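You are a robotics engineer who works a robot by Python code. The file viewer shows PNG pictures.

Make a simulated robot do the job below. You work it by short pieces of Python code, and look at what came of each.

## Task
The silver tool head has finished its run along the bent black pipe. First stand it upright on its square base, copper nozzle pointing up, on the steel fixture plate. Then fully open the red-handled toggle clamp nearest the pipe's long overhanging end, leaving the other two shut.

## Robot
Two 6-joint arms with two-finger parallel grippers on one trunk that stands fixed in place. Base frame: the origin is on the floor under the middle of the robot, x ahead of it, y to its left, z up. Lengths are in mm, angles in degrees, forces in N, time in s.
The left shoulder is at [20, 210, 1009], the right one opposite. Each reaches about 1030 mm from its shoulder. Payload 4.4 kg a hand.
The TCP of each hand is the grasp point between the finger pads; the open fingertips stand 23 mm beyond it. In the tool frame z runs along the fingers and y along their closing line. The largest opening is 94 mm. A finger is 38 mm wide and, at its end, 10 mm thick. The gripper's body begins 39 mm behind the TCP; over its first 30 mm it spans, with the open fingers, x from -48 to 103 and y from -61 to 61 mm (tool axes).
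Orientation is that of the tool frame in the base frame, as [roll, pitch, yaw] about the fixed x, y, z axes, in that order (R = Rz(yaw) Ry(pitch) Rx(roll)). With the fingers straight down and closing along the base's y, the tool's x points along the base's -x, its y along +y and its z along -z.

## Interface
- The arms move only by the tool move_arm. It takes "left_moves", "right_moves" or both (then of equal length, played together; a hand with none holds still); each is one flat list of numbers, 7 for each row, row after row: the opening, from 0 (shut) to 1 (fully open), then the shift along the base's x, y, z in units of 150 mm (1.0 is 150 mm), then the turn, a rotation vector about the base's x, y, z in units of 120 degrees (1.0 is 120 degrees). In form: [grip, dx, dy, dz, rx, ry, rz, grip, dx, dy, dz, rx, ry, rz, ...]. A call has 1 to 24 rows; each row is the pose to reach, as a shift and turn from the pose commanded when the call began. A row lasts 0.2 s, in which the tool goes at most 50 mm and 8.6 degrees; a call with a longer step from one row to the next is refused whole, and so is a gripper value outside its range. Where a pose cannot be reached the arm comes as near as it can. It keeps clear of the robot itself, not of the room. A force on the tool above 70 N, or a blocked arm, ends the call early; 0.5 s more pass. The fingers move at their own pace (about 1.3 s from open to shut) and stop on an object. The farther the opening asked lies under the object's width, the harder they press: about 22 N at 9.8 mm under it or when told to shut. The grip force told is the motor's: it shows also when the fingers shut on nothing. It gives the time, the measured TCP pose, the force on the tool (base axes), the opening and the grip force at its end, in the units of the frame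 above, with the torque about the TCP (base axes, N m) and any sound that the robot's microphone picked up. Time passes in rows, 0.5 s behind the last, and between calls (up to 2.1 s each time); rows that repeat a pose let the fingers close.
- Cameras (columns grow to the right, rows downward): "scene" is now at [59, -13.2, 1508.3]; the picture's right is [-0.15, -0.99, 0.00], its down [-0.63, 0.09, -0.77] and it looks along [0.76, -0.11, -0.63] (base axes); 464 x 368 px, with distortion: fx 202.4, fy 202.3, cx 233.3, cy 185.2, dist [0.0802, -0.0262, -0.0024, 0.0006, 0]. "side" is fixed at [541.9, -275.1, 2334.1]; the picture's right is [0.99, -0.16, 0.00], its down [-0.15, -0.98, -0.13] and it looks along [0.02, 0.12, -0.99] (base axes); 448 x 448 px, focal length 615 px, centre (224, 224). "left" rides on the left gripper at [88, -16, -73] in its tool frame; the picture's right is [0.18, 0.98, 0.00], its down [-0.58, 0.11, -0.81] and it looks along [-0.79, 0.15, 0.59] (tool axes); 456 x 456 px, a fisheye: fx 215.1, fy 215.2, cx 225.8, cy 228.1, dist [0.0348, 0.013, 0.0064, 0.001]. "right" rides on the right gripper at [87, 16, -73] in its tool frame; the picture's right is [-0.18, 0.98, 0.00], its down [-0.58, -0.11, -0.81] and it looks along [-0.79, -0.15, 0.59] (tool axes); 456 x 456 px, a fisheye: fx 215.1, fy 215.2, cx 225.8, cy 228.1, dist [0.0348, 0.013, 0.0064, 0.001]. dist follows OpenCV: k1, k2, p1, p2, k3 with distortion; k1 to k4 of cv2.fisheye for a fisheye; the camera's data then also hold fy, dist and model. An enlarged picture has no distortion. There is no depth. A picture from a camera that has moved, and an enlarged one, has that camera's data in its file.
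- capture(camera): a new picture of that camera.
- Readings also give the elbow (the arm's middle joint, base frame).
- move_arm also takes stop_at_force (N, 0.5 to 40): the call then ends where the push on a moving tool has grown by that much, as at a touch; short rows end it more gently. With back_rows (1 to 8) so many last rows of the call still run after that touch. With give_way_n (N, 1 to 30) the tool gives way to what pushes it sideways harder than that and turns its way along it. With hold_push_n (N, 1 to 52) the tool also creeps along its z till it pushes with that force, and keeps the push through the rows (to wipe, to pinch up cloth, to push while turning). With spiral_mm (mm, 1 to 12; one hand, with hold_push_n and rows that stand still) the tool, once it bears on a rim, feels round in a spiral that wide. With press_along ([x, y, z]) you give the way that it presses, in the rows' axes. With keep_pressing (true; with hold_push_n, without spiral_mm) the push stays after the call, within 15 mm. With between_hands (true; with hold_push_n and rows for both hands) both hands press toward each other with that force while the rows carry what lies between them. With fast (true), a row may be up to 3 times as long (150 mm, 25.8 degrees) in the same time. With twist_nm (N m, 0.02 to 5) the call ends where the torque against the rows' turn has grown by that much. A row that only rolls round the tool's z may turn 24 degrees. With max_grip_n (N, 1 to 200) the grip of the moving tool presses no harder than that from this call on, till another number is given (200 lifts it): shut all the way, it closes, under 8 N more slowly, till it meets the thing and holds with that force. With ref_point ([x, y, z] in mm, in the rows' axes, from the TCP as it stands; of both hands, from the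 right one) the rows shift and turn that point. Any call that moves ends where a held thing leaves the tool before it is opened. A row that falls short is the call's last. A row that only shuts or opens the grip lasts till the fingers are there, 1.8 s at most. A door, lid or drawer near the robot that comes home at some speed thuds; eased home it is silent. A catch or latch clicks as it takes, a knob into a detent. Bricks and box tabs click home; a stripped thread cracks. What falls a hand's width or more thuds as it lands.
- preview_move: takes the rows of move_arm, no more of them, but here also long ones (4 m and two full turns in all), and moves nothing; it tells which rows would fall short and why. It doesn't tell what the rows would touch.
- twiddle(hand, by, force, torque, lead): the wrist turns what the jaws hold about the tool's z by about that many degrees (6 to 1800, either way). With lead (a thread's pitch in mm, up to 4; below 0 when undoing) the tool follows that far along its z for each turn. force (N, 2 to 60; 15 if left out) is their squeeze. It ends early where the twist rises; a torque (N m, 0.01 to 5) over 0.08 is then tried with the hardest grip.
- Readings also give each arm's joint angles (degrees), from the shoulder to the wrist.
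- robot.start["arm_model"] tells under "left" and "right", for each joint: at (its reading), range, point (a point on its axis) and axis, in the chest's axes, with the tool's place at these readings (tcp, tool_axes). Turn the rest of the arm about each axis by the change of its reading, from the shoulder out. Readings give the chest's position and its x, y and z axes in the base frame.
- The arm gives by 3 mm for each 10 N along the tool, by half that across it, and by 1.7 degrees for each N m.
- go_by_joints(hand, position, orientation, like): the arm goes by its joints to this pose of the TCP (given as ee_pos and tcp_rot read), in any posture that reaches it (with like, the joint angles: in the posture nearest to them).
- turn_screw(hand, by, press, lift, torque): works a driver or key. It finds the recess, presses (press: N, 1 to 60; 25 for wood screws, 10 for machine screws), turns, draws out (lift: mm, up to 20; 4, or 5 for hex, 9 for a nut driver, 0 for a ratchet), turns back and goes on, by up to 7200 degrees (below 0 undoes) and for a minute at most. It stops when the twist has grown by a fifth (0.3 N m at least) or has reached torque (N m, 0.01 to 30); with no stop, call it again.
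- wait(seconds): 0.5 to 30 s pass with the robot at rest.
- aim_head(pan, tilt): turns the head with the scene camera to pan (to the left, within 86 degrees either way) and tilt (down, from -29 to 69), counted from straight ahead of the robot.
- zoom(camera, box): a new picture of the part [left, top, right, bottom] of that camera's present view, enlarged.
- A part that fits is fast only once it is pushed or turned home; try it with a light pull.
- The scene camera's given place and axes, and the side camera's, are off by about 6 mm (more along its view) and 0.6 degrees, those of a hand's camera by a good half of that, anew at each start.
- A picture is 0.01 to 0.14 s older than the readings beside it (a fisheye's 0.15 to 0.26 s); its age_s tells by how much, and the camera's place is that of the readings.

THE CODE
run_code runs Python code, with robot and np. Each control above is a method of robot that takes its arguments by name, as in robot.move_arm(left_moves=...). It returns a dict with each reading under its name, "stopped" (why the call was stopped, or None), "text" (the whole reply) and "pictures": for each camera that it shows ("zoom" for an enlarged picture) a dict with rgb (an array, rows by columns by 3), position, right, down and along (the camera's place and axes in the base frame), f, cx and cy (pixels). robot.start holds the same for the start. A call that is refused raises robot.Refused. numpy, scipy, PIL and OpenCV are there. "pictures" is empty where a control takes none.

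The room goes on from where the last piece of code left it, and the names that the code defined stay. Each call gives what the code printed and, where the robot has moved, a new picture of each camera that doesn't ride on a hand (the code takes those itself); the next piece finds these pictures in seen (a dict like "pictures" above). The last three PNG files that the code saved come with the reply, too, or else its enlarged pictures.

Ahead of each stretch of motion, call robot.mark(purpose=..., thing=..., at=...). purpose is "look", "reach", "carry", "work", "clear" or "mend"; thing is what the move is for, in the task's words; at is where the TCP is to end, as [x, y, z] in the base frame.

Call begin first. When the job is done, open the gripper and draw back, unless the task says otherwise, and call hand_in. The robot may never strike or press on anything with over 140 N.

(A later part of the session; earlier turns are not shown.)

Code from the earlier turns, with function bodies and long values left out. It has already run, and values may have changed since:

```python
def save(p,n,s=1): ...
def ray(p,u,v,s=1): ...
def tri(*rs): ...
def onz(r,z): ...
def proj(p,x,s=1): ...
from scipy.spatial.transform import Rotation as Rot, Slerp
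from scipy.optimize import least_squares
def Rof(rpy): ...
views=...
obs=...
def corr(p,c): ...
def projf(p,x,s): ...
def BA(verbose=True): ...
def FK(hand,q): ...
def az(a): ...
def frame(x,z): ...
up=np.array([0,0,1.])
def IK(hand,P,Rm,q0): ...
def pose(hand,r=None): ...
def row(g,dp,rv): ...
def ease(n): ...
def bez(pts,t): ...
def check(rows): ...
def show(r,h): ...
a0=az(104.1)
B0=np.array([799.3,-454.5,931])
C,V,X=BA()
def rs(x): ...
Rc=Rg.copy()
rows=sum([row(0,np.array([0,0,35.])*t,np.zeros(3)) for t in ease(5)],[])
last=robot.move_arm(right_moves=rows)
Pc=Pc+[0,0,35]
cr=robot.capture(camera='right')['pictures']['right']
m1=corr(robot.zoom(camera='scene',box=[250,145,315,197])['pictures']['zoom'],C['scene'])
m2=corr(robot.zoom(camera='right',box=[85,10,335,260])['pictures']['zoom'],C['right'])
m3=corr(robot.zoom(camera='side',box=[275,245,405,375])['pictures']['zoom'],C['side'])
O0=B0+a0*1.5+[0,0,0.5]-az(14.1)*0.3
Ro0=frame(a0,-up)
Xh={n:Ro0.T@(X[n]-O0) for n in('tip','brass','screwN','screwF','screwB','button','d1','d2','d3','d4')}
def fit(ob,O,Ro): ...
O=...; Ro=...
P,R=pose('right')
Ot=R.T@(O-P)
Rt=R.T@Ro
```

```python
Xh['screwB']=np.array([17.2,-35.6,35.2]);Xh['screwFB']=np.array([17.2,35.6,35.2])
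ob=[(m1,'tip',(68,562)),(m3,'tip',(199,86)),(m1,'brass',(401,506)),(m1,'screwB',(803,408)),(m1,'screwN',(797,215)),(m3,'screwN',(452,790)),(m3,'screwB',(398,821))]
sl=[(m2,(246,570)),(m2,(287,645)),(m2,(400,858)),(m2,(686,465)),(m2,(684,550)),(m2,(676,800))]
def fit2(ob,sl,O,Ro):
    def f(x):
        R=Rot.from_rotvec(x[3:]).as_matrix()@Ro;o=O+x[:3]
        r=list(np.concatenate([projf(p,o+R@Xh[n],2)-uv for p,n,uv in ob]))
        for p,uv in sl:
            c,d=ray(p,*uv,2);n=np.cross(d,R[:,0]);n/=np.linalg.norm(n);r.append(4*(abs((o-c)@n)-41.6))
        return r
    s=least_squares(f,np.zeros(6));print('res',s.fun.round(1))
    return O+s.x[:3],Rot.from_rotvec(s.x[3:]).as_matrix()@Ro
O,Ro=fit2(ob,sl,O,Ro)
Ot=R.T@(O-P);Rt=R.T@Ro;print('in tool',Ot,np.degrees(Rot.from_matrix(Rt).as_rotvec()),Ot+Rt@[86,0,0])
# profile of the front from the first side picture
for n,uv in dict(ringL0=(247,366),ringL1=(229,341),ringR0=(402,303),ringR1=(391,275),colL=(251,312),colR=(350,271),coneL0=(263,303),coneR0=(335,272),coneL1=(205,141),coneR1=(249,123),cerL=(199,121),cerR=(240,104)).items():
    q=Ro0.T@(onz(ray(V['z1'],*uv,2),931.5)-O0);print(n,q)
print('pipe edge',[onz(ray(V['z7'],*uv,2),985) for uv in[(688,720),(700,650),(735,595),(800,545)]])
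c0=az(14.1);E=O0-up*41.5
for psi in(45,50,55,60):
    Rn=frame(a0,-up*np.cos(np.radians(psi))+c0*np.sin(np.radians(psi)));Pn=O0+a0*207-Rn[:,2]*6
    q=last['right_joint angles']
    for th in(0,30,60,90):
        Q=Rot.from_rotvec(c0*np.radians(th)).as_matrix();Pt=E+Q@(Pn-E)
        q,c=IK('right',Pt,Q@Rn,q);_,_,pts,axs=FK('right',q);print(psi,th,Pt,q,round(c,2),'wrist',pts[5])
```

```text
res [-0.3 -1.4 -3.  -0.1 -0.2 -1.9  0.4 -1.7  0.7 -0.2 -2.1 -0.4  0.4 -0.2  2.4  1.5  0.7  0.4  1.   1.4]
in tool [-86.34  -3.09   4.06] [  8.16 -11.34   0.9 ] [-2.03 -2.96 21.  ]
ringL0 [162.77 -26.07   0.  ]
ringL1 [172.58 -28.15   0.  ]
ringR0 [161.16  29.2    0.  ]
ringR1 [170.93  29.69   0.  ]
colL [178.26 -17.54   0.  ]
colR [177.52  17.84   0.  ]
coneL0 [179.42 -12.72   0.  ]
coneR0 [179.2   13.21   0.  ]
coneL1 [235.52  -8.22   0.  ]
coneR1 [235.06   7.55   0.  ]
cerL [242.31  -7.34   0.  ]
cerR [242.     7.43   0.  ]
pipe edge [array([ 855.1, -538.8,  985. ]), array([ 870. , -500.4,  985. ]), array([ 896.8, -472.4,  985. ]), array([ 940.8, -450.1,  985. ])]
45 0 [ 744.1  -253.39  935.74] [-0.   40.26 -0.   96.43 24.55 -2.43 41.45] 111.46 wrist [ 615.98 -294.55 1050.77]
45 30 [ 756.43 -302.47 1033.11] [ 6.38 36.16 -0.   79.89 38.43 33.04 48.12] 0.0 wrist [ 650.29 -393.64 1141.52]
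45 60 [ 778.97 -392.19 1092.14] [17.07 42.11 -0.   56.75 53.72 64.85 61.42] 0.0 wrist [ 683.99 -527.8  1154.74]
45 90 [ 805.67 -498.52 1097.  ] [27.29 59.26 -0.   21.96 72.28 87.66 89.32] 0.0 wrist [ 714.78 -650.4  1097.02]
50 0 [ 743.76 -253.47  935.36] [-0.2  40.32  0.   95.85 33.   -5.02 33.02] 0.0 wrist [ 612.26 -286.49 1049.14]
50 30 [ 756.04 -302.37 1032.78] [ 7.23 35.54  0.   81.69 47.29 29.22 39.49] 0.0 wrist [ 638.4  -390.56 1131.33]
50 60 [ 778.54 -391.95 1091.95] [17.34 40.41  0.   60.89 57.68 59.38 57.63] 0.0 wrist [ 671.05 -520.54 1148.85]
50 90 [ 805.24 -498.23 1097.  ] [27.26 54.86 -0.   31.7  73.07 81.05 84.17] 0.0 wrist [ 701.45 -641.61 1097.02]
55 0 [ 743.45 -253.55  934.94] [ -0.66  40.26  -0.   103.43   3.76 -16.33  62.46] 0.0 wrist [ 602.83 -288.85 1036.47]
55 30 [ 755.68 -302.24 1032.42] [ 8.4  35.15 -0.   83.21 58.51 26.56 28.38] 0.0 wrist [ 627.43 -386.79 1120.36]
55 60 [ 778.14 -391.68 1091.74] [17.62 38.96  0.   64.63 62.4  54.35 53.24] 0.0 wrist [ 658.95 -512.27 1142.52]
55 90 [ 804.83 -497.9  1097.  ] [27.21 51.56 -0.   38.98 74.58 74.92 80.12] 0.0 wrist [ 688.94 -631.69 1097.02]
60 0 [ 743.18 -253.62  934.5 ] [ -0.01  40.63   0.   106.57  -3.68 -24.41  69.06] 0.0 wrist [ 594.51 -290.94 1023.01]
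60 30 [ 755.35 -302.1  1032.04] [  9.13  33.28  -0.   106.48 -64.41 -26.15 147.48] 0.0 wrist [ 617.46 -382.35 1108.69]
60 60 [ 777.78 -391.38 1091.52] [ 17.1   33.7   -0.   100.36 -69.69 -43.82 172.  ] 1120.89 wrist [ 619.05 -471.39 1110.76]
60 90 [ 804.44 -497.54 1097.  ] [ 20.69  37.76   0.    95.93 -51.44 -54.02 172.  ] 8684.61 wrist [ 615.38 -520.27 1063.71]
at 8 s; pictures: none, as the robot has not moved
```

```python
Cm=O+Ro@[86,0,0];print(Cm)
rv=Rot.from_matrix(Ro0@Ro.T).as_rotvec();rv[2]=0;print(np.degrees(rv))
Q=Rot.from_rotvec(rv).as_matrix()
Ct=np.array([Cm[0],Cm[1],931.0]);Pt=Ct+Q@(P-Cm);dp=Pt-P;print(dp,Q@Ro)
rows=sum([row(0,dp*t,rv*t) for t in ease(6)],[]);check(rows)
robot.mark(purpose='mend',thing='silver tool head',at=Pt.tolist())
last=robot.move_arm(right_moves=rows);show(last,'right');print(last['text'][-300:])
Pc=Pc+dp;Rc=Q@Rc
if last['stopped'] is None and last['right_force'][2]>-12:
    last=robot.move_arm(right_moves=row(1,[0,0,0],np.zeros(3)));show(last,'right')
m1=corr(robot.zoom(camera='scene',box=[250,145,315,197])['pictures']['zoom'],C['scene'])
m2=corr(robot.zoom(camera='right',box=[85,10,335,260])['pictures']['zoom'],C['right'])
m3=corr(robot.zoom(camera='side',box=[275,245,405,375])['pictures']['zoom'],C['side'])
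save(m1,'a.png',2);save(m2,'b.png',2);save(m3,'c.png',2)
```

```text
[ 775.68 -371.81  955.78]
[12.51 -5.27  0.  ]
[ -1.95  -4.63 -24.6 ] [[-0.23  0.97 -0.  ]
 [ 0.97  0.23  0.  ]
 [ 0.   -0.   -1.  ]]
rows 6 max step 6.3 3.4
None
 ee_pos=[774.8, -377.0, 966.2]
 tcp_rot=[171.6, -10.7, 105.3]
 force=[-7.2, -1.1, 10.8]
 wrist_torque=[-0.18, 0.1, 0.1]
 gripper_width=81.9
 finger_force=19.9
 joint angles=[6.0, 49.9, 0.0, 59.8, -7.7, 64.4, 71.6]

right_joint angles: [6.0, 49.9, 0.0, 59.8, -7.7, 64.4, 71.6]
right_elbow: [402.4, -341.5, 1249.7]
right joints allow a turn about the tool's z of: [100.0, -240.0]
chest position: [-0.3, -1.0, 1008.2]
chest axes: [[1.0, 0.0, 0.0003], [0.0, 1.0, 0.0], [-0.0003, 0.0, 1.0]]
head pan, tilt: [-8.5, 39.4]
None
 ee_pos=[775.0, -378.0, 968.9]
 tcp_rot=[171.9, -11.2, 105.1]
 force=[0.0, 0.3, 0.4]
 wrist_torque=[0.0, 0.02, -0.05]
 gripper_width=94.0
 finger_force=0.0
 joint angles=[6.1, 50.1, 0.0, 58.8, -7.0, 65.6, 71.3]
at 11 s; pictures: scene, side, a.png, b.png, c.png
```

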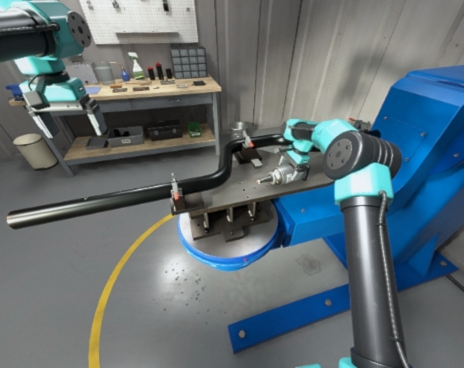

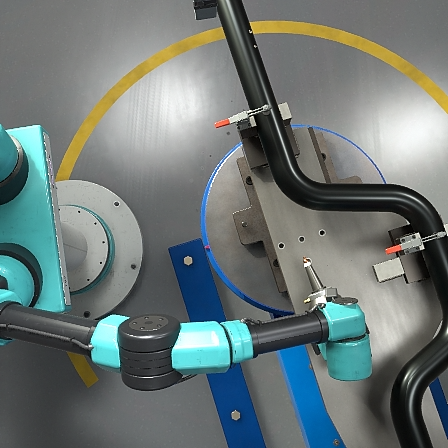

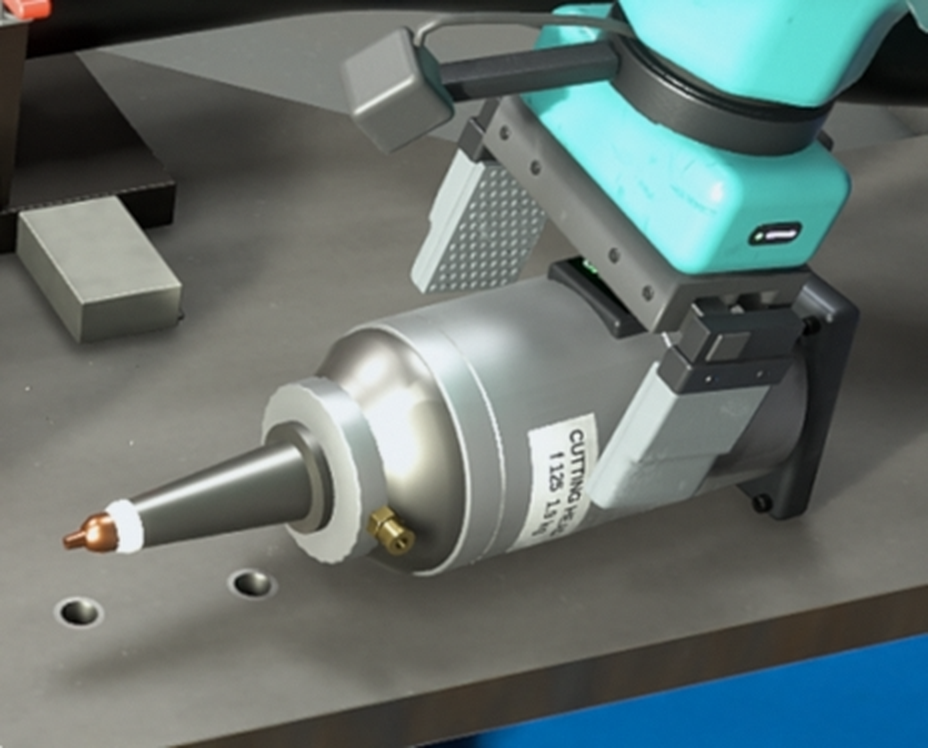

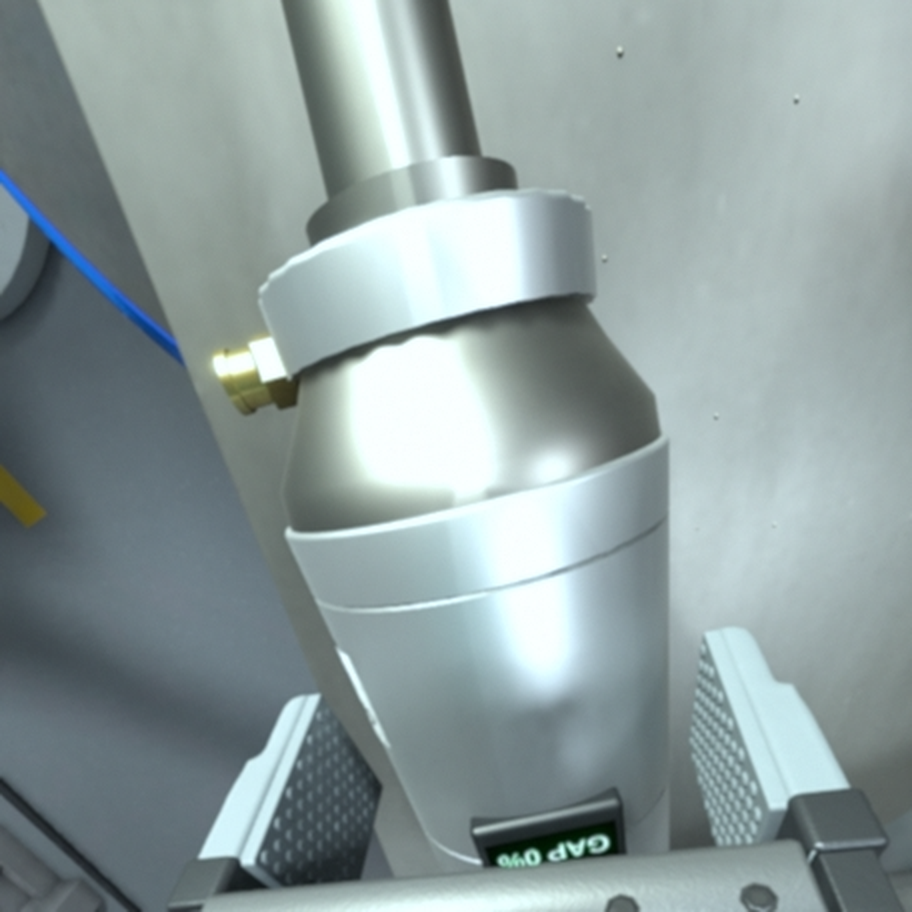

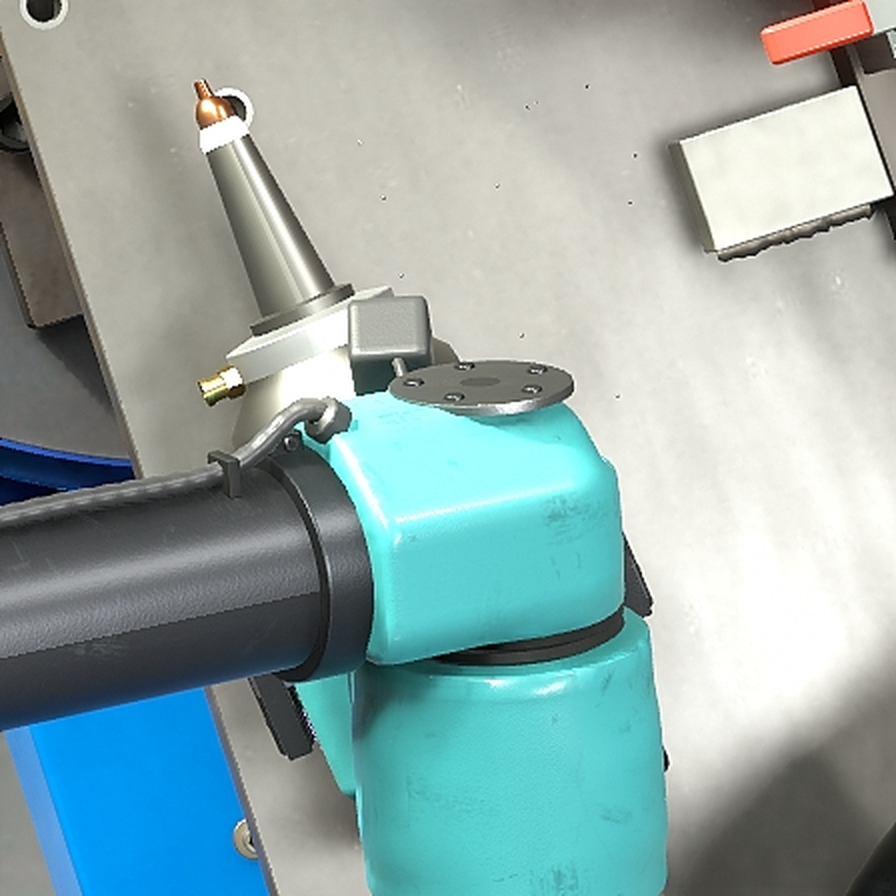

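```python
print(last['text'])
P,R=pose('right')
for sx in(-19,19):
    for sy in(-57,-47,47,57): print(sx,sy,projf(m1,P+R@[sx,sy,23],2),projf(m2,P+R@[sx,sy,23],2))
ob=[(m1,'tip',(67,541)),(m3,'tip',(199,82)),(m1,'brass',(401,541)),(m1,'screwB',(761,504)),(m1,'screwN',(808,325)),(m3,'brass',(201,391))]
O1,Ro1=fit2(ob,[],O0,Ro0);print(O1,Ro1)
sl=[(m2,(287,540)),(m2,(316,600)),(m2,(435,845)),(m2,(668,445)),(m2,(667,520)),(m2,(668,790))]
O2,Ro2=fit2(ob,sl,O0,Ro0);print(O2,Ro2)
print(robot.preview_move(right_moves=row(1,[0,0,0],np.zeros(3))))
```

```text
time: 11.3
left_ee_pos: [592.1, 291.5, 1292.9]
left_tcp_rot: [180.0, 0.1, 180.0]
left_force: [0.2, 1.0, -0.4]
left_mean force: [-0.18, 0.22, -0.04]
left_wrist_torque: [0.0, -0.01, -0.02]
left_gripper_width: 93.9
left_finger_force: 0.2
left_joint angles: [-14.7, 20.2, 0.0, 74.0, -19.4, 91.0, 15.2]
left_elbow: [214.7, 307.4, 1423.1]
right_ee_pos: [775.0, -378.0, 968.9]
right_tcp_rot: [171.9, -11.2, 105.1]
right_force: [0.0, 0.3, 0.4]
right_mean force: [0.46, -0.74, 0.11]
right_wrist_torque: [0.0, 0.02, -0.05]
right_gripper_width: 94.0
right_finger_force: 0.0
right_joint angles: [6.1, 50.1, 0.0, 58.8, -7.0, 65.6, 71.3]
right_elbow: [400.2, -341.2, 1246.8]
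right joints allow a turn about the tool's z of: [100.0, -240.0]
chest position: [-0.1, -1.0, 1008.2]
chest axes: [[1.0, 0.0001, 0.0], [-0.0001, 1.0, 0.0], [0.0, 0.0, 1.0]]
head pan, tilt: [-8.5, 39.4]
-19 -57 [690.   484.66] [361.61 796.87]
-19 -47 [671.81 463.17] [390.82 793.19]
-19 47 [512.04 274.41] [695.71 754.83]
-19 57 [496.15 255.64] [731.77 750.29]
19 -57 [595.42 496.5 ] [293.61 704.  ]
19 -47 [577.55 474.54] [329.24 698.29]
19 47 [420.75 281.9 ] [711.4  637.11]
19 57 [405.18 262.76] [757.87 629.67]
res [-0.2  0.   0.2 -0.2 -0.3  0.  -0.3  0.2  0.1 -0.3 -0.3  0.8]
[ 797.27 -457.45  931.75] [[-0.24  0.97 -0.01]
 [ 0.97  0.24 -0.01]
 [-0.   -0.01 -1.  ]]
res [ 0.8  0.   1.3  0.8 -0.1 -0.3 -3.9 -0.8 -2.7 -0.7  3.   1.9  0.7  0.3 -3.3  2.   1.   0.8]
[ 799.57 -457.35  930.39] [[-0.25  0.97 -0.01]
 [ 0.97  0.25 -0.  ]
 [ 0.   -0.01 -1.  ]]
{'stopped': None, 'text': 'every row is in reach', 'every row is in reach': '', 'pictures': {}}
at 11 s; pictures: scene, side
```

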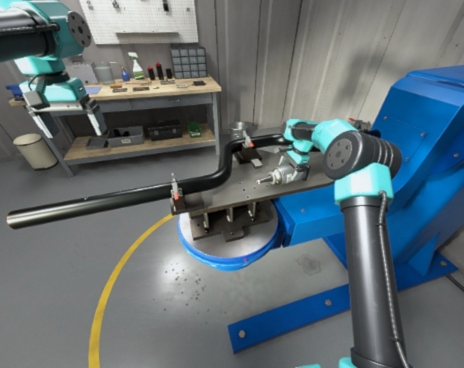

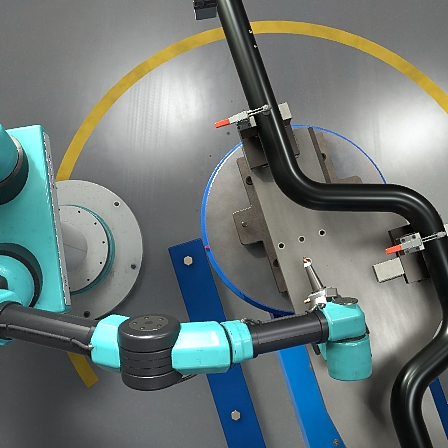

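```python
a1=az(104.1);c1=az(14.1);O1=np.array([799.3,-457.2,931.5]);Ro1=frame(a1,-up)
def box(x,y,z,n=7):
    g=np.stack(np.meshgrid(np.linspace(*x,n),np.linspace(*y,n*2),np.linspace(*z,n)),-1).reshape(-1,3);return g
def gpts(w,side=1):
    h=w/2
    return np.vstack([box((-19,19),(h,h+10),(0,23)),box((-19,19),(-h-10,-h),(0,23)),box((-19,19),(h,h+14),(-39,0)),box((-19,19),(-h-14,-h),(-39,0)),box((-28,28),(-56,56),(-56,-39),11),box((-33,33),(-55,55),(-95,-56),9),box((72,105),(side*16-16,side*16+16),(-95,-58))])
ps=np.array([0,12.5,140,150,162,162.1,172,172.1,179,179.1,236,258]);pr=np.array([42,42,42,38,27,29.5,29.5,18,18,13,8,3])
S=np.linspace(0,258,517);prof=np.c_[S,np.interp(S,ps,pr)]
def clear(P,R,w,O,Ro):
    W=P+gpts(w)@R.T;L=(W-O)@Ro;r=np.hypot(L[:,1],L[:,2])
    d=np.min(np.hypot(L[:,:1]-prof[:,0],np.maximum(r[:,None]-prof[:,1],0)))
    br=np.min(np.hypot(np.maximum(np.hypot(L[:,0]-164,L[:,2])-6.5,0),np.maximum(np.abs(L[:,1]+34)-8.5,0)))
    return round(d,1),round(br,1),round(W[:,2].min()-890,1)
psi,lam=np.radians([45,15])
zt=-up*np.cos(psi)+c1*np.sin(psi);zt=zt*np.cos(lam)+a1*np.sin(lam);Rn=frame(a1,zt)
Pn=O1+a1*208-zt*8
print('grasp',Pn,clear(Pn,Rn,42,O1,Ro1))
Pp=Pn-zt*42+a1*14
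rv=Rot.from_matrix(Rn@R.T).as_rotvec();q=last['right_joint angles'];rows=[]
for t in ease(12):
    Pt=bez([P,P+[-5,15,50],Pp+[8,-15,35],Pp],t);tr=t**1.3;Rt_=Rot.from_rotvec(rv*tr).as_matrix()@R;w=94-(94-42)*np.clip((t-.4)/.5,0,1)
    q,c=IK('right',Pt,Rt_,q);print(Pt,round(w),clear(Pt,Rt_,w,O1,Ro1),clear(Pt+R[:,2]*16.5,Rt_,w,O1,Ro1),q,round(c,2))
    rows+=row(w/94,Pt-P,rv*tr)
check(rows);print(robot.preview_move(right_moves=rows)['text'])
E=O1-up*41.5
for th in(0,15,30,45,60,75,90):
    Q=Rot.from_rotvec(c1*np.radians(th)).as_matrix();Pt=E+Q@(Pn-E)
    q,c=IK('right',Pt,Q@Rn,q);_,_,pts,axs=FK('right',q);print(th,Pt,q,round(c,2),'wrist',pts[5],'elbow',pts[3])
```

```text
grasp [ 743.83 -258.81  936.96] (np.float64(8.4), np.float64(4.8), np.float64(5.9))
[ 774.71 -377.17  971.4 ] 94 (np.float64(5.9), np.float64(52.4), np.float64(47.3)) (np.float64(3.7), np.float64(47.2), np.float64(31.3)) [ 5.94 49.82 -0.   59.07 -7.14 65.43 71.49] 0.0
[ 773.46 -374.08  978.04] 94 (np.float64(7.0), np.float64(51.1), np.float64(53.1)) (np.float64(3.0), np.float64(44.1), np.float64(37.1)) [ 5.64 48.92  0.   60.06 -6.77 64.57 71.41] 0.0
[ 770.37 -367.33  986.64] 94 (np.float64(9.6), np.float64(47.8), np.float64(59.9)) (np.float64(3.3), np.float64(38.3), np.float64(43.9)) [ 5.15 47.21  0.   62.53 -5.99 62.13 71.15] 0.0
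[ 764.68 -355.77  994.41] 94 (np.float64(12.6), np.float64(41.6), np.float64(64.9)) (np.float64(4.9), np.float64(29.0), np.float64(48.9)) [ 4.46 44.79  0.   66.79 -4.75 57.66 70.62] 0.0
[ 756.34 -339.53  998.99] 94 (np.float64(14.7), np.float64(33.6), np.float64(66.1)) (np.float64(6.6), np.float64(18.0), np.float64(50.0)) [ 3.61 42.02  0.   72.49 -2.97 51.21 69.59] 0.0
[ 746.25 -320.38  999.15] 84 (np.float64(11.4), np.float64(26.5), np.float64(64.4)) (np.float64(3.3), np.float64(10.5), np.float64(48.4)) [ 2.72 39.38  0.   78.81 -0.43 43.35 67.63] 0.0
[ 736.01 -301.23  995.04] 70 (np.float64(10.3), np.float64(16.3), np.float64(60.2)) (np.float64(6.0), np.float64(0.8), np.float64(44.1)) [ 2.   37.34  0.   84.69  3.37 35.05 64.02] 0.0
[ 727.26 -284.98  987.96] 58 (np.float64(11.8), np.float64(8.8), np.float64(54.2)) (np.float64(6.1), np.float64(3.5), np.float64(38.1)) [ 1.64 36.13  0.   89.23  9.3  27.56 57.83] 0.0
[ 721.   -273.43  979.79] 47 (np.float64(13.8), np.float64(15.0), np.float64(48.0)) (np.float64(12.1), np.float64(14.1), np.float64(31.9)) [ 1.81 35.71 -0.   91.86 18.01 22.1  48.43] 0.0
[ 717.35 -266.68  972.44] 42 (np.float64(18.8), np.float64(20.3), np.float64(41.6)) (np.float64(7.4), np.float64(19.8), np.float64(25.6)) [ 2.47 35.8  -0.   92.83 28.19 19.16 37.31] 0.0
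[ 715.69 -263.59  967.42] 42 (np.float64(18.5), np.float64(22.4), np.float64(36.4)) (np.float64(4.0), np.float64(22.1), np.float64(20.4)) [ 3.23 36.02 -0.   92.99 36.32 18.1  28.35] 0.0
[ 715.25 -262.76  965.65] 42 (np.float64(18.3), np.float64(22.9), np.float64(34.5)) (np.float64(2.8), np.float64(22.7), np.float64(18.5)) [ 3.57 36.13 -0.   92.99 39.36 17.9  24.98] 0.0
rows 12 max step 22.1 5.3
every row is in reach
0 [ 743.83 -258.81  936.96] [ 4.   41.1  -0.   87.98 39.82 18.13 24.2 ] 0.0 wrist [ 637.75 -332.67 1057.87] elbow [ 357.43 -344.34 1305.77]
15 [ 748.5  -277.4   988.66] [ 7.31 39.27 -0.   81.39 46.45 34.47 28.5 ] 0.0 wrist [ 649.66 -380.1  1093.6 ] elbow [ 345.01 -365.02 1309.56]
30 [ 756.27 -308.34 1033.64] [11.41 39.53  0.   73.17 52.41 49.99 35.46] 0.0 wrist [ 663.42 -434.88 1115.45] elbow [ 342.72 -386.51 1300.1 ]
45 [ 766.62 -349.51 1068.82] [16.01 41.93  0.   63.35 59.14 64.16 44.37] 0.0 wrist [ 678.09 -493.28 1121.94] elbow [ 349.64 -409.32 1276.79]
60 [ 778.83 -398.12 1091.82] [20.75 46.39  0.   51.98 67.2  76.19 55.41] 0.0 wrist [ 692.66 -551.32 1112.62] elbow [ 363.01 -433.13 1238.68]
75 [ 792.07 -450.84 1101.07] [25.36 52.89 -0.   38.84 76.8  85.16 68.91] 0.0 wrist [ 706.16 -605.05 1088.13] elbow [ 379.29 -456.1  1184.09]
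90 [ 805.44 -504.08 1095.93] [29.56 62.04  0.   22.23 87.64 90.03 85.58] 0.0 wrist [ 717.65 -650.79 1050.14] elbow [ 395.95 -473.67 1106.94]
at 11 s; pictures: scene, side
```

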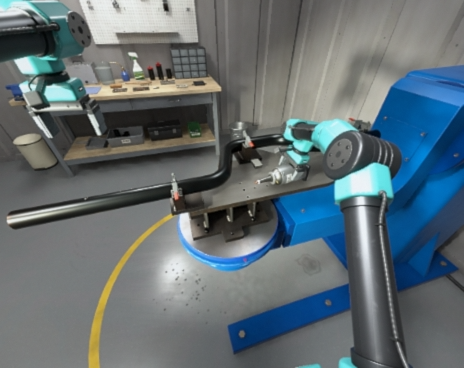

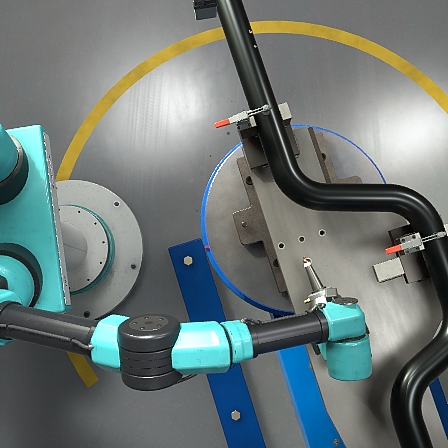

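```python
psi,lam=np.radians([50,15])
zt=-up*np.cos(psi)+c1*np.sin(psi);zt=zt*np.cos(lam)+a1*np.sin(lam);Rn=frame(a1,zt)
Pn=O1+a1*208-zt*8
print('grasp',Pn,clear(Pn,Rn,42,O1,Ro1))
Pp=Pn-zt*50+a1*14+up*4
rv=Rot.from_matrix(Rn@R.T).as_rotvec();rows=[];mn=[]
for t in ease(12):
    Pt=bez([P,P+[-5,12,60],Pp+[10,-12,42],Pp],t);tr=t**1.3;Rt_=Rot.from_rotvec(rv*tr).as_matrix()@R;w=94-(94-42)*np.clip((t-.4)/.5,0,1)
    mn.append(clear(Pt,Rt_,w,O1,Ro1)+clear(Pt+R[:,2]*16.5,Rt_,w,O1,Ro1))
    rows+=row(w/94,Pt-P,rv*tr)
print(np.array(mn))
assert np.min(mn)>2
robot.mark(purpose='reach',thing='silver tool head',at=Pn.tolist())
last=robot.move_arm(right_moves=rows);show(last,'right');print(Pp,Rot.from_matrix(Rn).as_euler('xyz',degrees=True))
m1=corr(robot.zoom(camera='scene',box=[235,140,315,204])['pictures']['zoom'],C['scene'])
r4=robot.zoom(camera='right',box=[100,30,340,270])['pictures']['zoom'];m2=corr(r4,C['right'])
save(m1,'a.png',2);save(m2,'b.png',2)
```

```text
grasp [ 743.39 -258.92  936.47] (np.float64(8.4), np.float64(2.5), np.float64(5.3))
[[ 6.  52.7 47.8  3.6 47.4 31.8]
 [ 7.7 52.3 54.9  3.1 44.8 38.9]
 [11.4 50.6 63.5  4.1 40.3 47.4]
 [16.1 46.5 70.4  7.1 33.1 54.3]
 [19.6 40.7 73.  10.1 24.9 57. ]
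 [17.8 34.9 72.4  7.9 19.1 56.4]
 [16.8 25.2 68.6  9.3 10.  52.6]
 [19.7 16.8 62.5 11.1  5.6 46.5]
 [17.7 17.6 55.7 15.8 15.1 39.7]
 [20.7 20.9 48.5 17.2 20.5 32.5]
 [22.9 22.5 42.5 13.5 22.5 26.4]
 [23.6 22.9 40.3 12.1 23.  24.3]]
None
 ee_pos=[709.0, -262.0, 955.0]
 tcp_rot=[128.7, -9.3, 115.2]
 force=[0.0, 0.4, -0.5]
 wrist_torque=[-0.01, 0.02, 0.01]
 gripper_width=42.3
 finger_force=0.1
 joint angles=[6.6, 36.3, 0.0, 93.9, 61.1, 17.3, 0.5]
[ 707.25 -266.9   971.51] [129.03  -9.58 115.7 ]
at 14 s; pictures: scene, side, a.png, b.png
```

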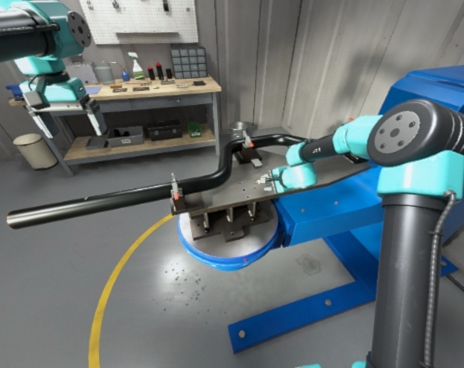

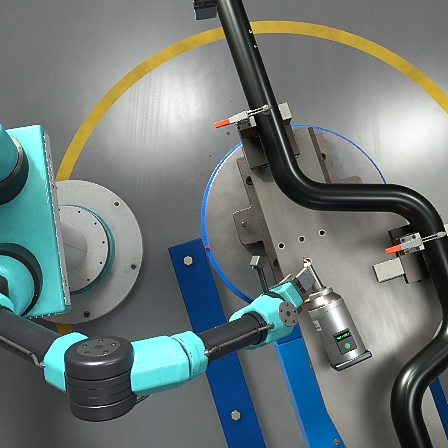

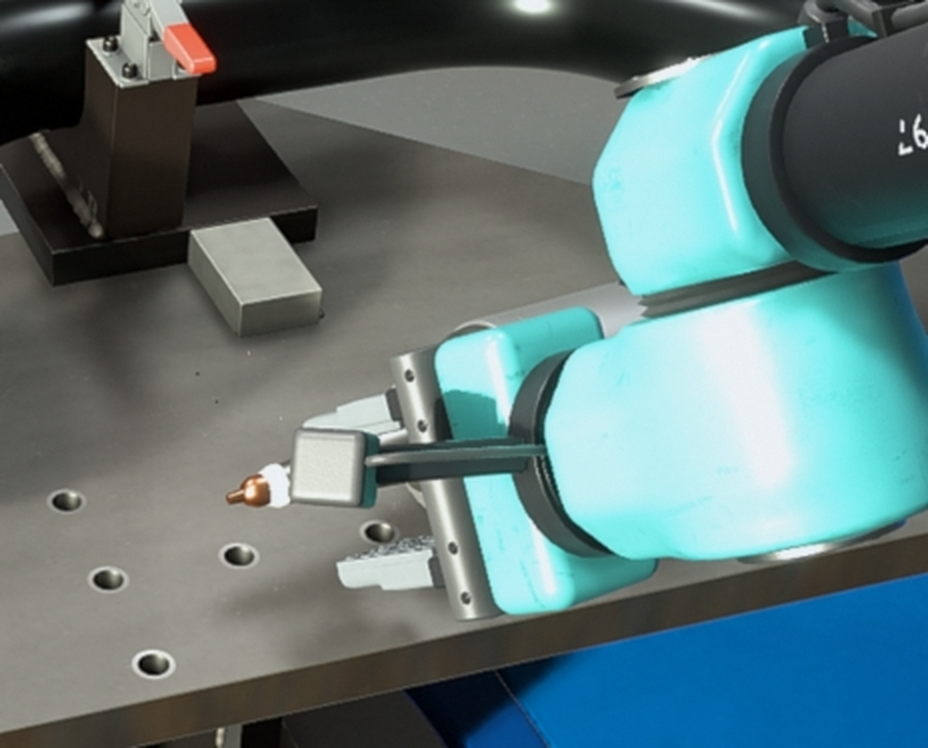

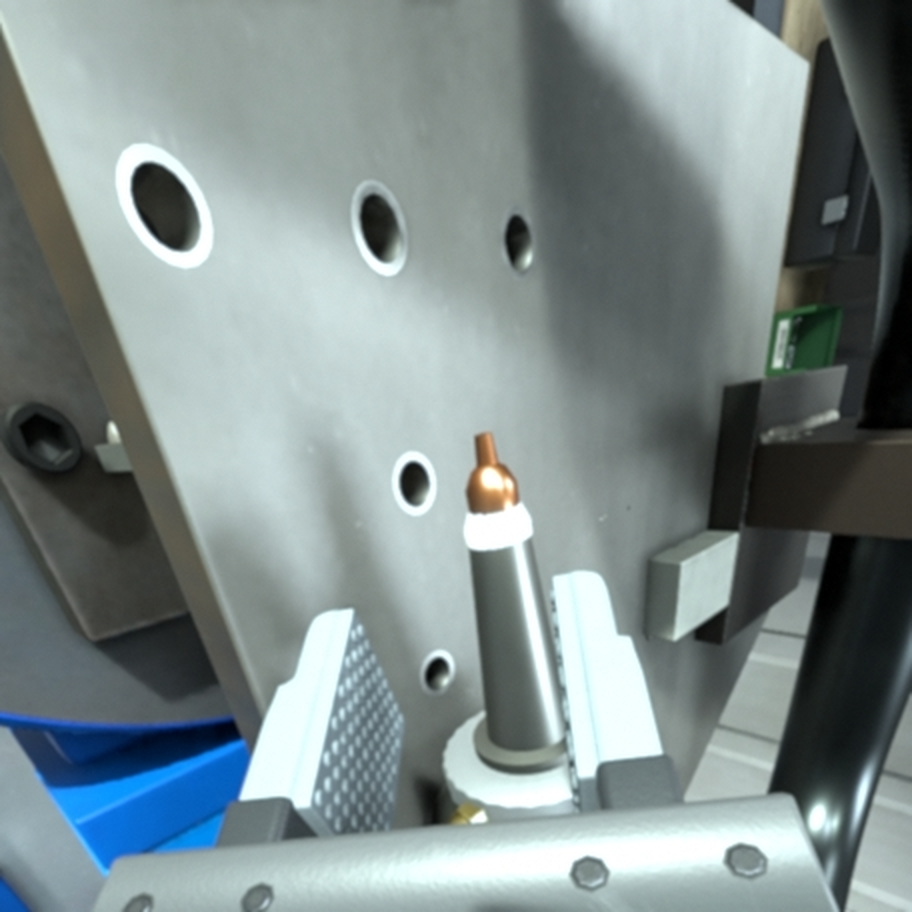

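```python
Pc=Pc+(Pp-P);Rc=Rot.from_rotvec(rv).as_matrix()@Rc;print(Pc,Rot.from_matrix(Rc).as_euler('xyz',degrees=True))
z8=robot.zoom(camera='side',box=[275,245,405,375])['pictures']['zoom'];save(z8,'a.png',2)
z9=robot.zoom(camera='scene',box=[235,140,315,204])['pictures']['zoom']
views.update(r4=(r4,'right',2),z8=(z8,'side',2),z9=(z9,'scene',2))
for n,uv in dict(h1=(165,206),h3=(380,229),h4=(519,241),h2=(414,483),h5=(437,672)).items():obs[n]['r4']=uv
obs['tip2']={'r4':(484,434),'z8':(199,82),'z9':(227,498)}
C,V,X=BA()
print((X['tip2']-O1)@Ro1)
```

```text
[ 707.96 -262.38  955.51] [128.9   -9.43 115.27]
cost 36.04373617991402
side [-0.2   0.99 -4.11 -0.07 -0.03  0.34]
scene [-2.79  3.08  6.57 -0.52  0.07  0.3 ]
right [ 2.64  5.46 -2.48 -0.08  0.02 -0.11]
left [-0.11  0.78 -3.05 -0.13  0.07 -0.15]
tip [ 736.66 -202.69  935.79] [0.5, 1.4, 0.7, 1.5]
button [ 788.53 -410.27  983.2 ] [0.6, 0.7, 0.7, 0.9, 0.5]
brass [ 718.93 -303.14  936.82] [0.9, 1.2, 0.5, 0.2]
screwN [ 760.79 -444.8   972.44] [0.6, 0.7, 0.8, 0.7]
screwF [ 829.74 -427.27  972.51] [0.8, 1.5, 0.6, 0.5]
screwB [ 762.4  -446.25  899.5 ] [0.6, 0.6]
block1 [ 894.7  -252.01  910.47] [1.5, 2.2, 3.1]
block2 [ 899.39 -289.41  911.46] [0.6, 1.0, 0.8, 0.1]
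block3 [ 957.33 -242.88  909.29] [1.1, 0.0, 2.6]
block4 [ 960.94 -280.62  911.12] [0.3, 0.4, 0.8]
h1 [ 693.26 -170.54  894.51] [1.1, 0.2, 0.1, 0.9, 1.9, 0.2]
h2 [ 748.32 -216.29  894.67] [0.3, 1.3, 0.3, 0.8]
h3 [ 743.2  -163.19  894.32] [0.3, 0.7, 1.0, 1.3, 0.5]
h4 [ 793.44 -155.37  894.42] [0.4, 0.6, 1.1, 0.4]
h5 [ 755.16 -274.99  892.8 ] [1.5, 1.1, 1.8]
cs1 [ 633.96   97.72 1003.82] [0.9, 0.4, 1.1]
cs2 [ 658.09  101.05 1003.76] [0.5, 0.2, 0.5]
spindle [ 695.89  120.15 1052.55] [0.6, 2.1, 0.8, 1.6]
tfL [ 652.35  120.2  1042.85] [3.9, 2.8, 2.2]
tfR [ 654.64  106.51 1042.26] [1.3, 0.2, 0.9]
cs3 [ 630.07  123.69 1003.48] [0.8, 0.8]
cs4 [ 654.23  126.89 1003.81] [0.4, 0.5]
seamL [ 635.17  117.04 1038.43] [0.9, 2.9, 1.9]
seamR [ 637.3   105.67 1037.05] [2.8, 1.0, 1.2]
redSL [ 613.33  112.86 1030.68] [2.6, 3.0, 2.6]
redSR [ 614.8   102.85 1030.34] [4.3, 2.2, 1.0]
redEL [ 581.35  108.5  1028.17] [2.1, 1.6, 0.6]
redER [ 582.8    98.77 1027.5 ] [3.0, 1.8, 1.1]
d1 [ 762.86 -381.97  978.81] [2.1, 1.3, 2.5, 2.4]
d2 [ 798.06 -373.27  978.77] [0.6, 0.6, 2.0, 2.1]
d3 [ 774.15 -426.4   979.27] [1.5, 0.8, 3.5, 1.6]
d4 [ 809.32 -417.74  979.38] [0.9, 0.7, 7.3, 2.6]
tip2 [ 735.61 -206.67  934.91] [0.4, 1.1, 0.7]
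[258.5   -0.73  -3.41]
at 14 s; pictures: a.png
```

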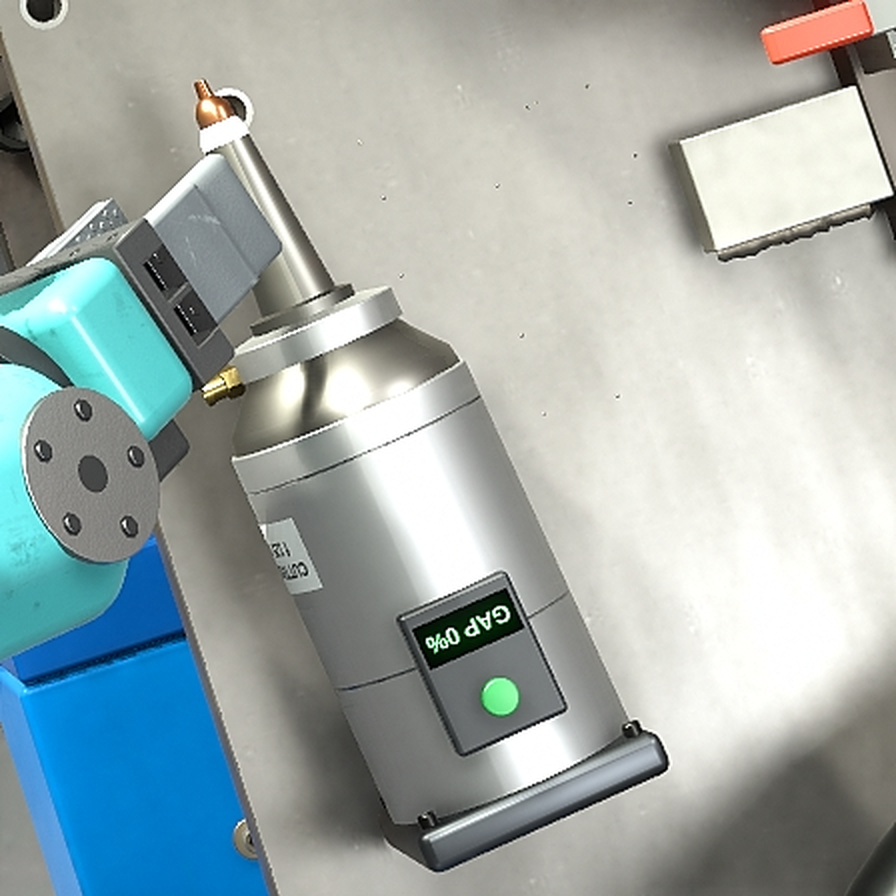

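```python
P4,R4=pose('right');P3=np.array([777.8,-369.8,1034.5]);R3=Rof([-180,-.2,104.1]).as_matrix()
known=[('r4',P4+R4@[19,-21.15,23],(353,609)),('r4',P4+R4@[19,21.15,23],(553,576)),('r4',P4+R4@[-19,-21.15,23],(403,716)),
('r3',P3+R3@[19,-47,23],(187,735)),('r3',P3+R3@[19,47,23],(686,654)),('r3',P3+R3@[-19,-47,23],(268,860)),('r3',P3+R3@[-19,47,23],(668,797))]
for v,p,uv in known:print(v,uv,projf(V[v],p,2)-uv,projf(views[v][0],p,2)-uv)
for sx in(-19,19):
    for sy in(-31,-21,21,31):print(sx,sy,projf(V['z8'],P4+R4@[sx,sy,23],2),projf(V['z9'],P4+R4@[sx,sy,23],2))
zp=894.2
pp=np.array([onz(ray(V['z8'],*uv,2),zp+41.5) for uv in[(232,460),(467,362),(337,690),(567,591),(390,813),(625,718)]]);print((pp-O1)@Ro1)
print([(onz(ray(V['z8'],*uv,2),zp+80)-O1)@Ro1 for uv in[(445,869),(660,781)]])
```

```text
r4 (353, 609) [ 6.59 -7.66] [15.89 17.1 ]
r4 (553, 576) [ 0.22 -5.62] [14.25 19.39]
r4 (403, 716) [6.82 1.34] [15.21 23.08]
r3 (187, 735) [  7.12 -10.59] [15.66 13.98]
r3 (686, 654) [ 0.42 -9.74] [21.79 14.87]
r3 (268, 860) [  6.55 -10.03] [14.95 11.79]
r3 (668, 797) [-0.   2.6] [16.61 24.79]
-19 -31 [160.11 294.91] [410.61 561.13]
-19 -21 [180.4  286.84] [404.3  535.64]
-19 21 [267.97 252.02] [377.72 428.36]
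-19 31 [289.4  243.49] [371.38 402.76]
19 -31 [ 97.18 201.37] [336.52 585.57]
19 -21 [117.18 192.8 ] [330.03 559.53]
19 21 [203.48 155.81] [302.7  449.85]
19 31 [224.6  146.76] [296.18 423.68]
[[140.98 -42.02  -4.2 ]
 [139.39  41.92  -4.2 ]
 [ 60.05 -41.21  -4.2 ]
 [ 59.16  40.74  -4.2 ]
 [ 17.51 -41.79  -4.2 ]
 [ 14.7   40.81  -4.2 ]]
[array([  0.99, -37.59, -42.7 ]), array([ -1.2 ,  35.99, -42.7 ])]
at 14 s; pictures: none, as the robot has not moved
```

```python
O1=np.array([799.0,-457.2,934.8]);Pn=O1+a1*210.5-zt*8.5
rv=Rot.from_matrix(Rn@R4.T).as_rotvec();rows=[];mn=[]
Ps=(Pc+P4)/2
for t in ease(6):
    Pt=bez([Ps,Pn-zt*28+a1*8,Pn],t);mn.append(clear(Pt,Rn,42,O1,Ro1));rows+=row(42/94,Pt-Ps,rv*t)
print(np.array(mn));assert np.min(mn)>2.5
robot.mark(purpose='reach',thing='silver tool head',at=Pn.tolist())
last=robot.move_arm(right_moves=rows);show(last,'right');print(Pn)
Pc=Pc+Pn-Ps;Rc=Rot.from_rotvec(rv).as_matrix()@Rc
if last['stopped'] is None and np.linalg.norm(last['right_force'])<4:
    last=robot.move_arm(right_moves=row(0,[0,0,0],np.zeros(3)));show(last,'right')
r5=robot.zoom(camera='right',box=[100,30,340,270])['pictures']['zoom'];save(r5,'a.png',2)
save(robot.zoom(camera='scene',box=[235,140,315,204])['pictures']['zoom'],'b.png',2)
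z10=robot.zoom(camera='side',box=[275,245,405,375])['pictures']['zoom'];save(z10,'c.png',2)
```

```text
[[ 8.4 22.8 24.3]
 [ 7.6 20.8 23.9]
 [ 7.3 18.  21.4]
 [ 8.7 15.  16.4]
 [ 9.1  7.1 11.1]
 [ 9.   4.   8.9]]
None
 ee_pos=[741.8, -257.4, 940.7]
 tcp_rot=[129.3, -9.8, 115.9]
 force=[-0.5, 0.2, -0.2]
 wrist_torque=[-0.02, -0.01, -0.01]
 gripper_width=42.3
 finger_force=0.1
 joint angles=[5.8, 40.6, 0.0, 88.1, 55.1, 18.3, 7.1]
[ 742.15 -256.71  940.08]
None
 ee_pos=[742.0, -257.1, 942.2]
 tcp_rot=[129.2, -9.7, 115.8]
 force=[3.1, 1.0, 2.8]
 wrist_torque=[0.06, -0.14, 0.03]
 gripper_width=24.1
 finger_force=22.0
 joint angles=[5.8, 40.6, 0.0, 88.0, 55.0, 18.3, 7.3]
at 16 s; pictures: scene, side, a.png, b.png, c.png
```

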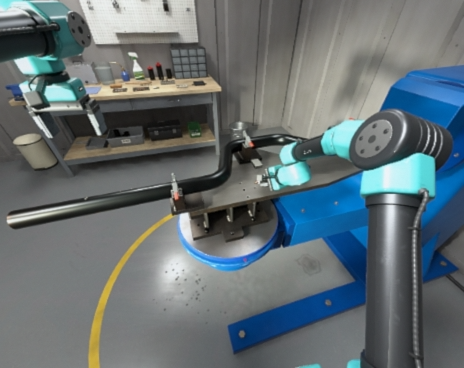

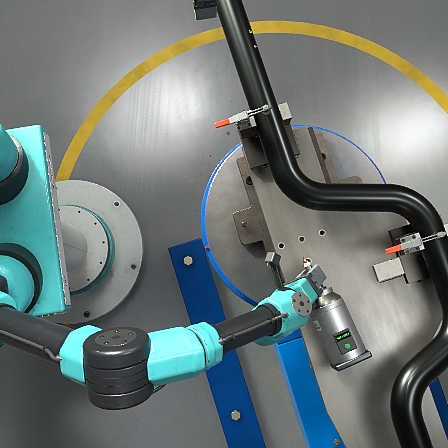

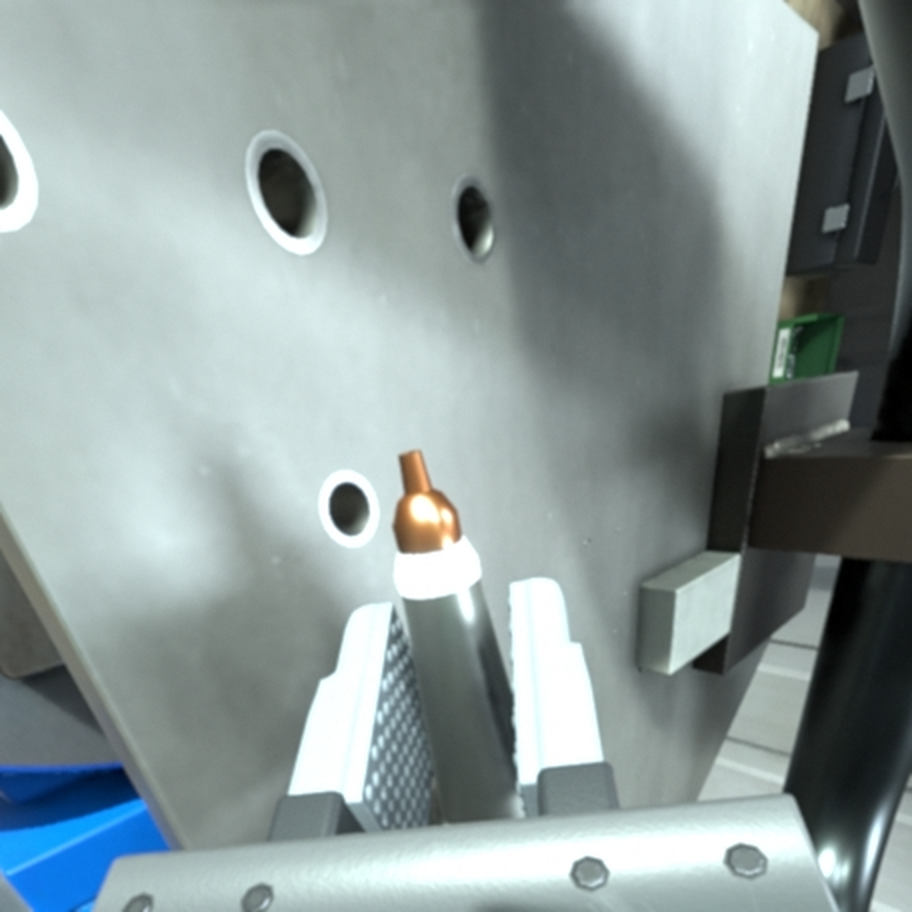

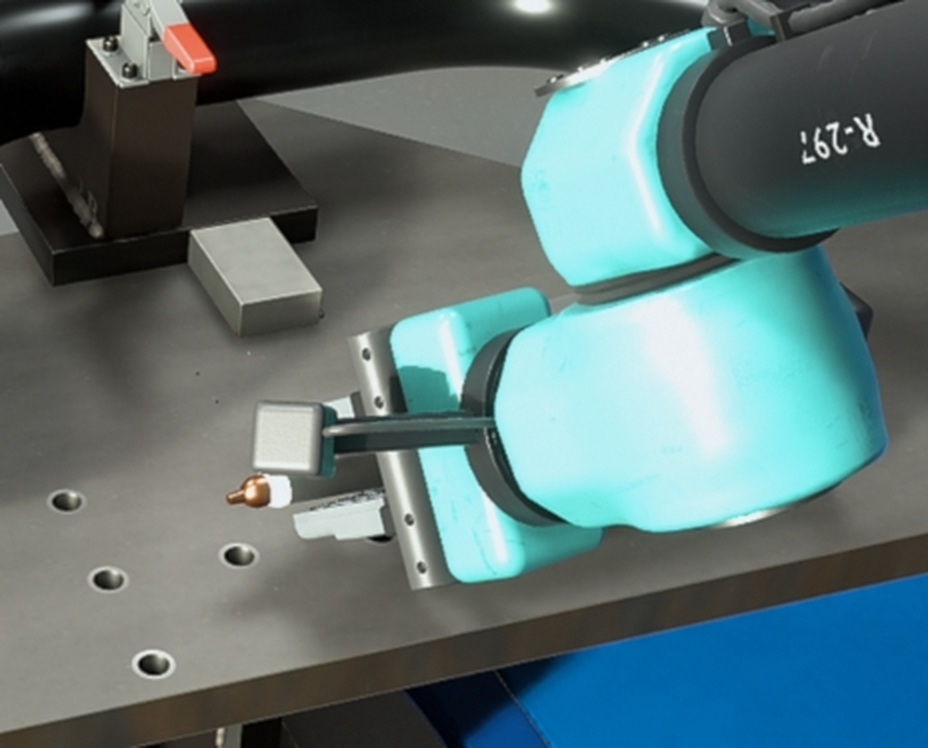

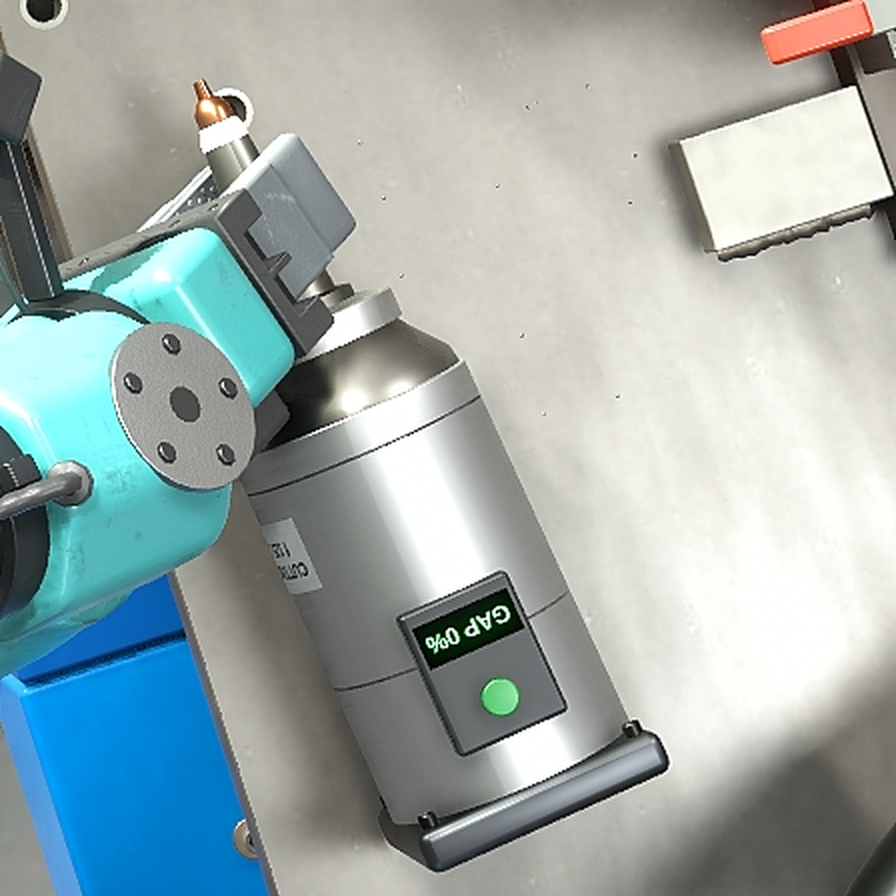

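```python
E=np.array([799.0,-457.2,893.7]);Pg=Pn.copy();Rgr=Rn.copy()
def arcP(th): return E+Rot.from_rotvec(c1*np.radians(th)).apply(Pg-E)
def arcrows(t0,t1,n,extra=np.zeros(3)):
    return sum([row(0,arcP(t0+(t1-t0)*t)-arcP(t0)+extra*t,c1*np.radians((t1-t0)*t)) for t in ease(n)],[])
print(robot.preview_move(right_moves=arcrows(0,90,20))['text'])
rows=arcrows(0,62,15);check(rows)
robot.mark(purpose='carry',thing='silver tool head',at=arcP(90).tolist())
last=robot.move_arm(right_moves=rows);show(last,'right');print(arcP(62));print([l for l in last['text'].split('\n') if not l.startswith(('left','right_','chest'))])
r6=robot.zoom(camera='right',box=[100,30,340,270])['pictures']['zoom'];save(r6,'a.png',2)
m1=robot.zoom(camera='scene',box=[265,115,365,195])['pictures']['zoom'];save(m1,'b.png',2)
m3=robot.zoom(camera='side',box=[290,290,410,410])['pictures']['zoom'];save(m3,'c.png',2)
```

```text
every row is in reach
rows 15 max step 24.1 6.5
None
 ee_pos=[780.4, -405.0, 1101.2]
 tcp_rot=[100.0, -68.5, 137.3]
 force=[1.0, 1.0, 2.0]
 wrist_torque=[-0.05, -0.06, 0.23]
 gripper_width=24.0
 finger_force=21.4
 joint angles=[21.6, 45.1, 0.0, 54.5, 71.6, 73.5, 52.9]
[ 779.05 -403.6  1099.39]
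['time: 19.8', "right joints allow a turn about the tool's z of: [120.0, -220.0]", 'head pan, tilt: [-8.5, 39.4]']
at 20 s; pictures: scene, side, a.png, b.png, c.png
```

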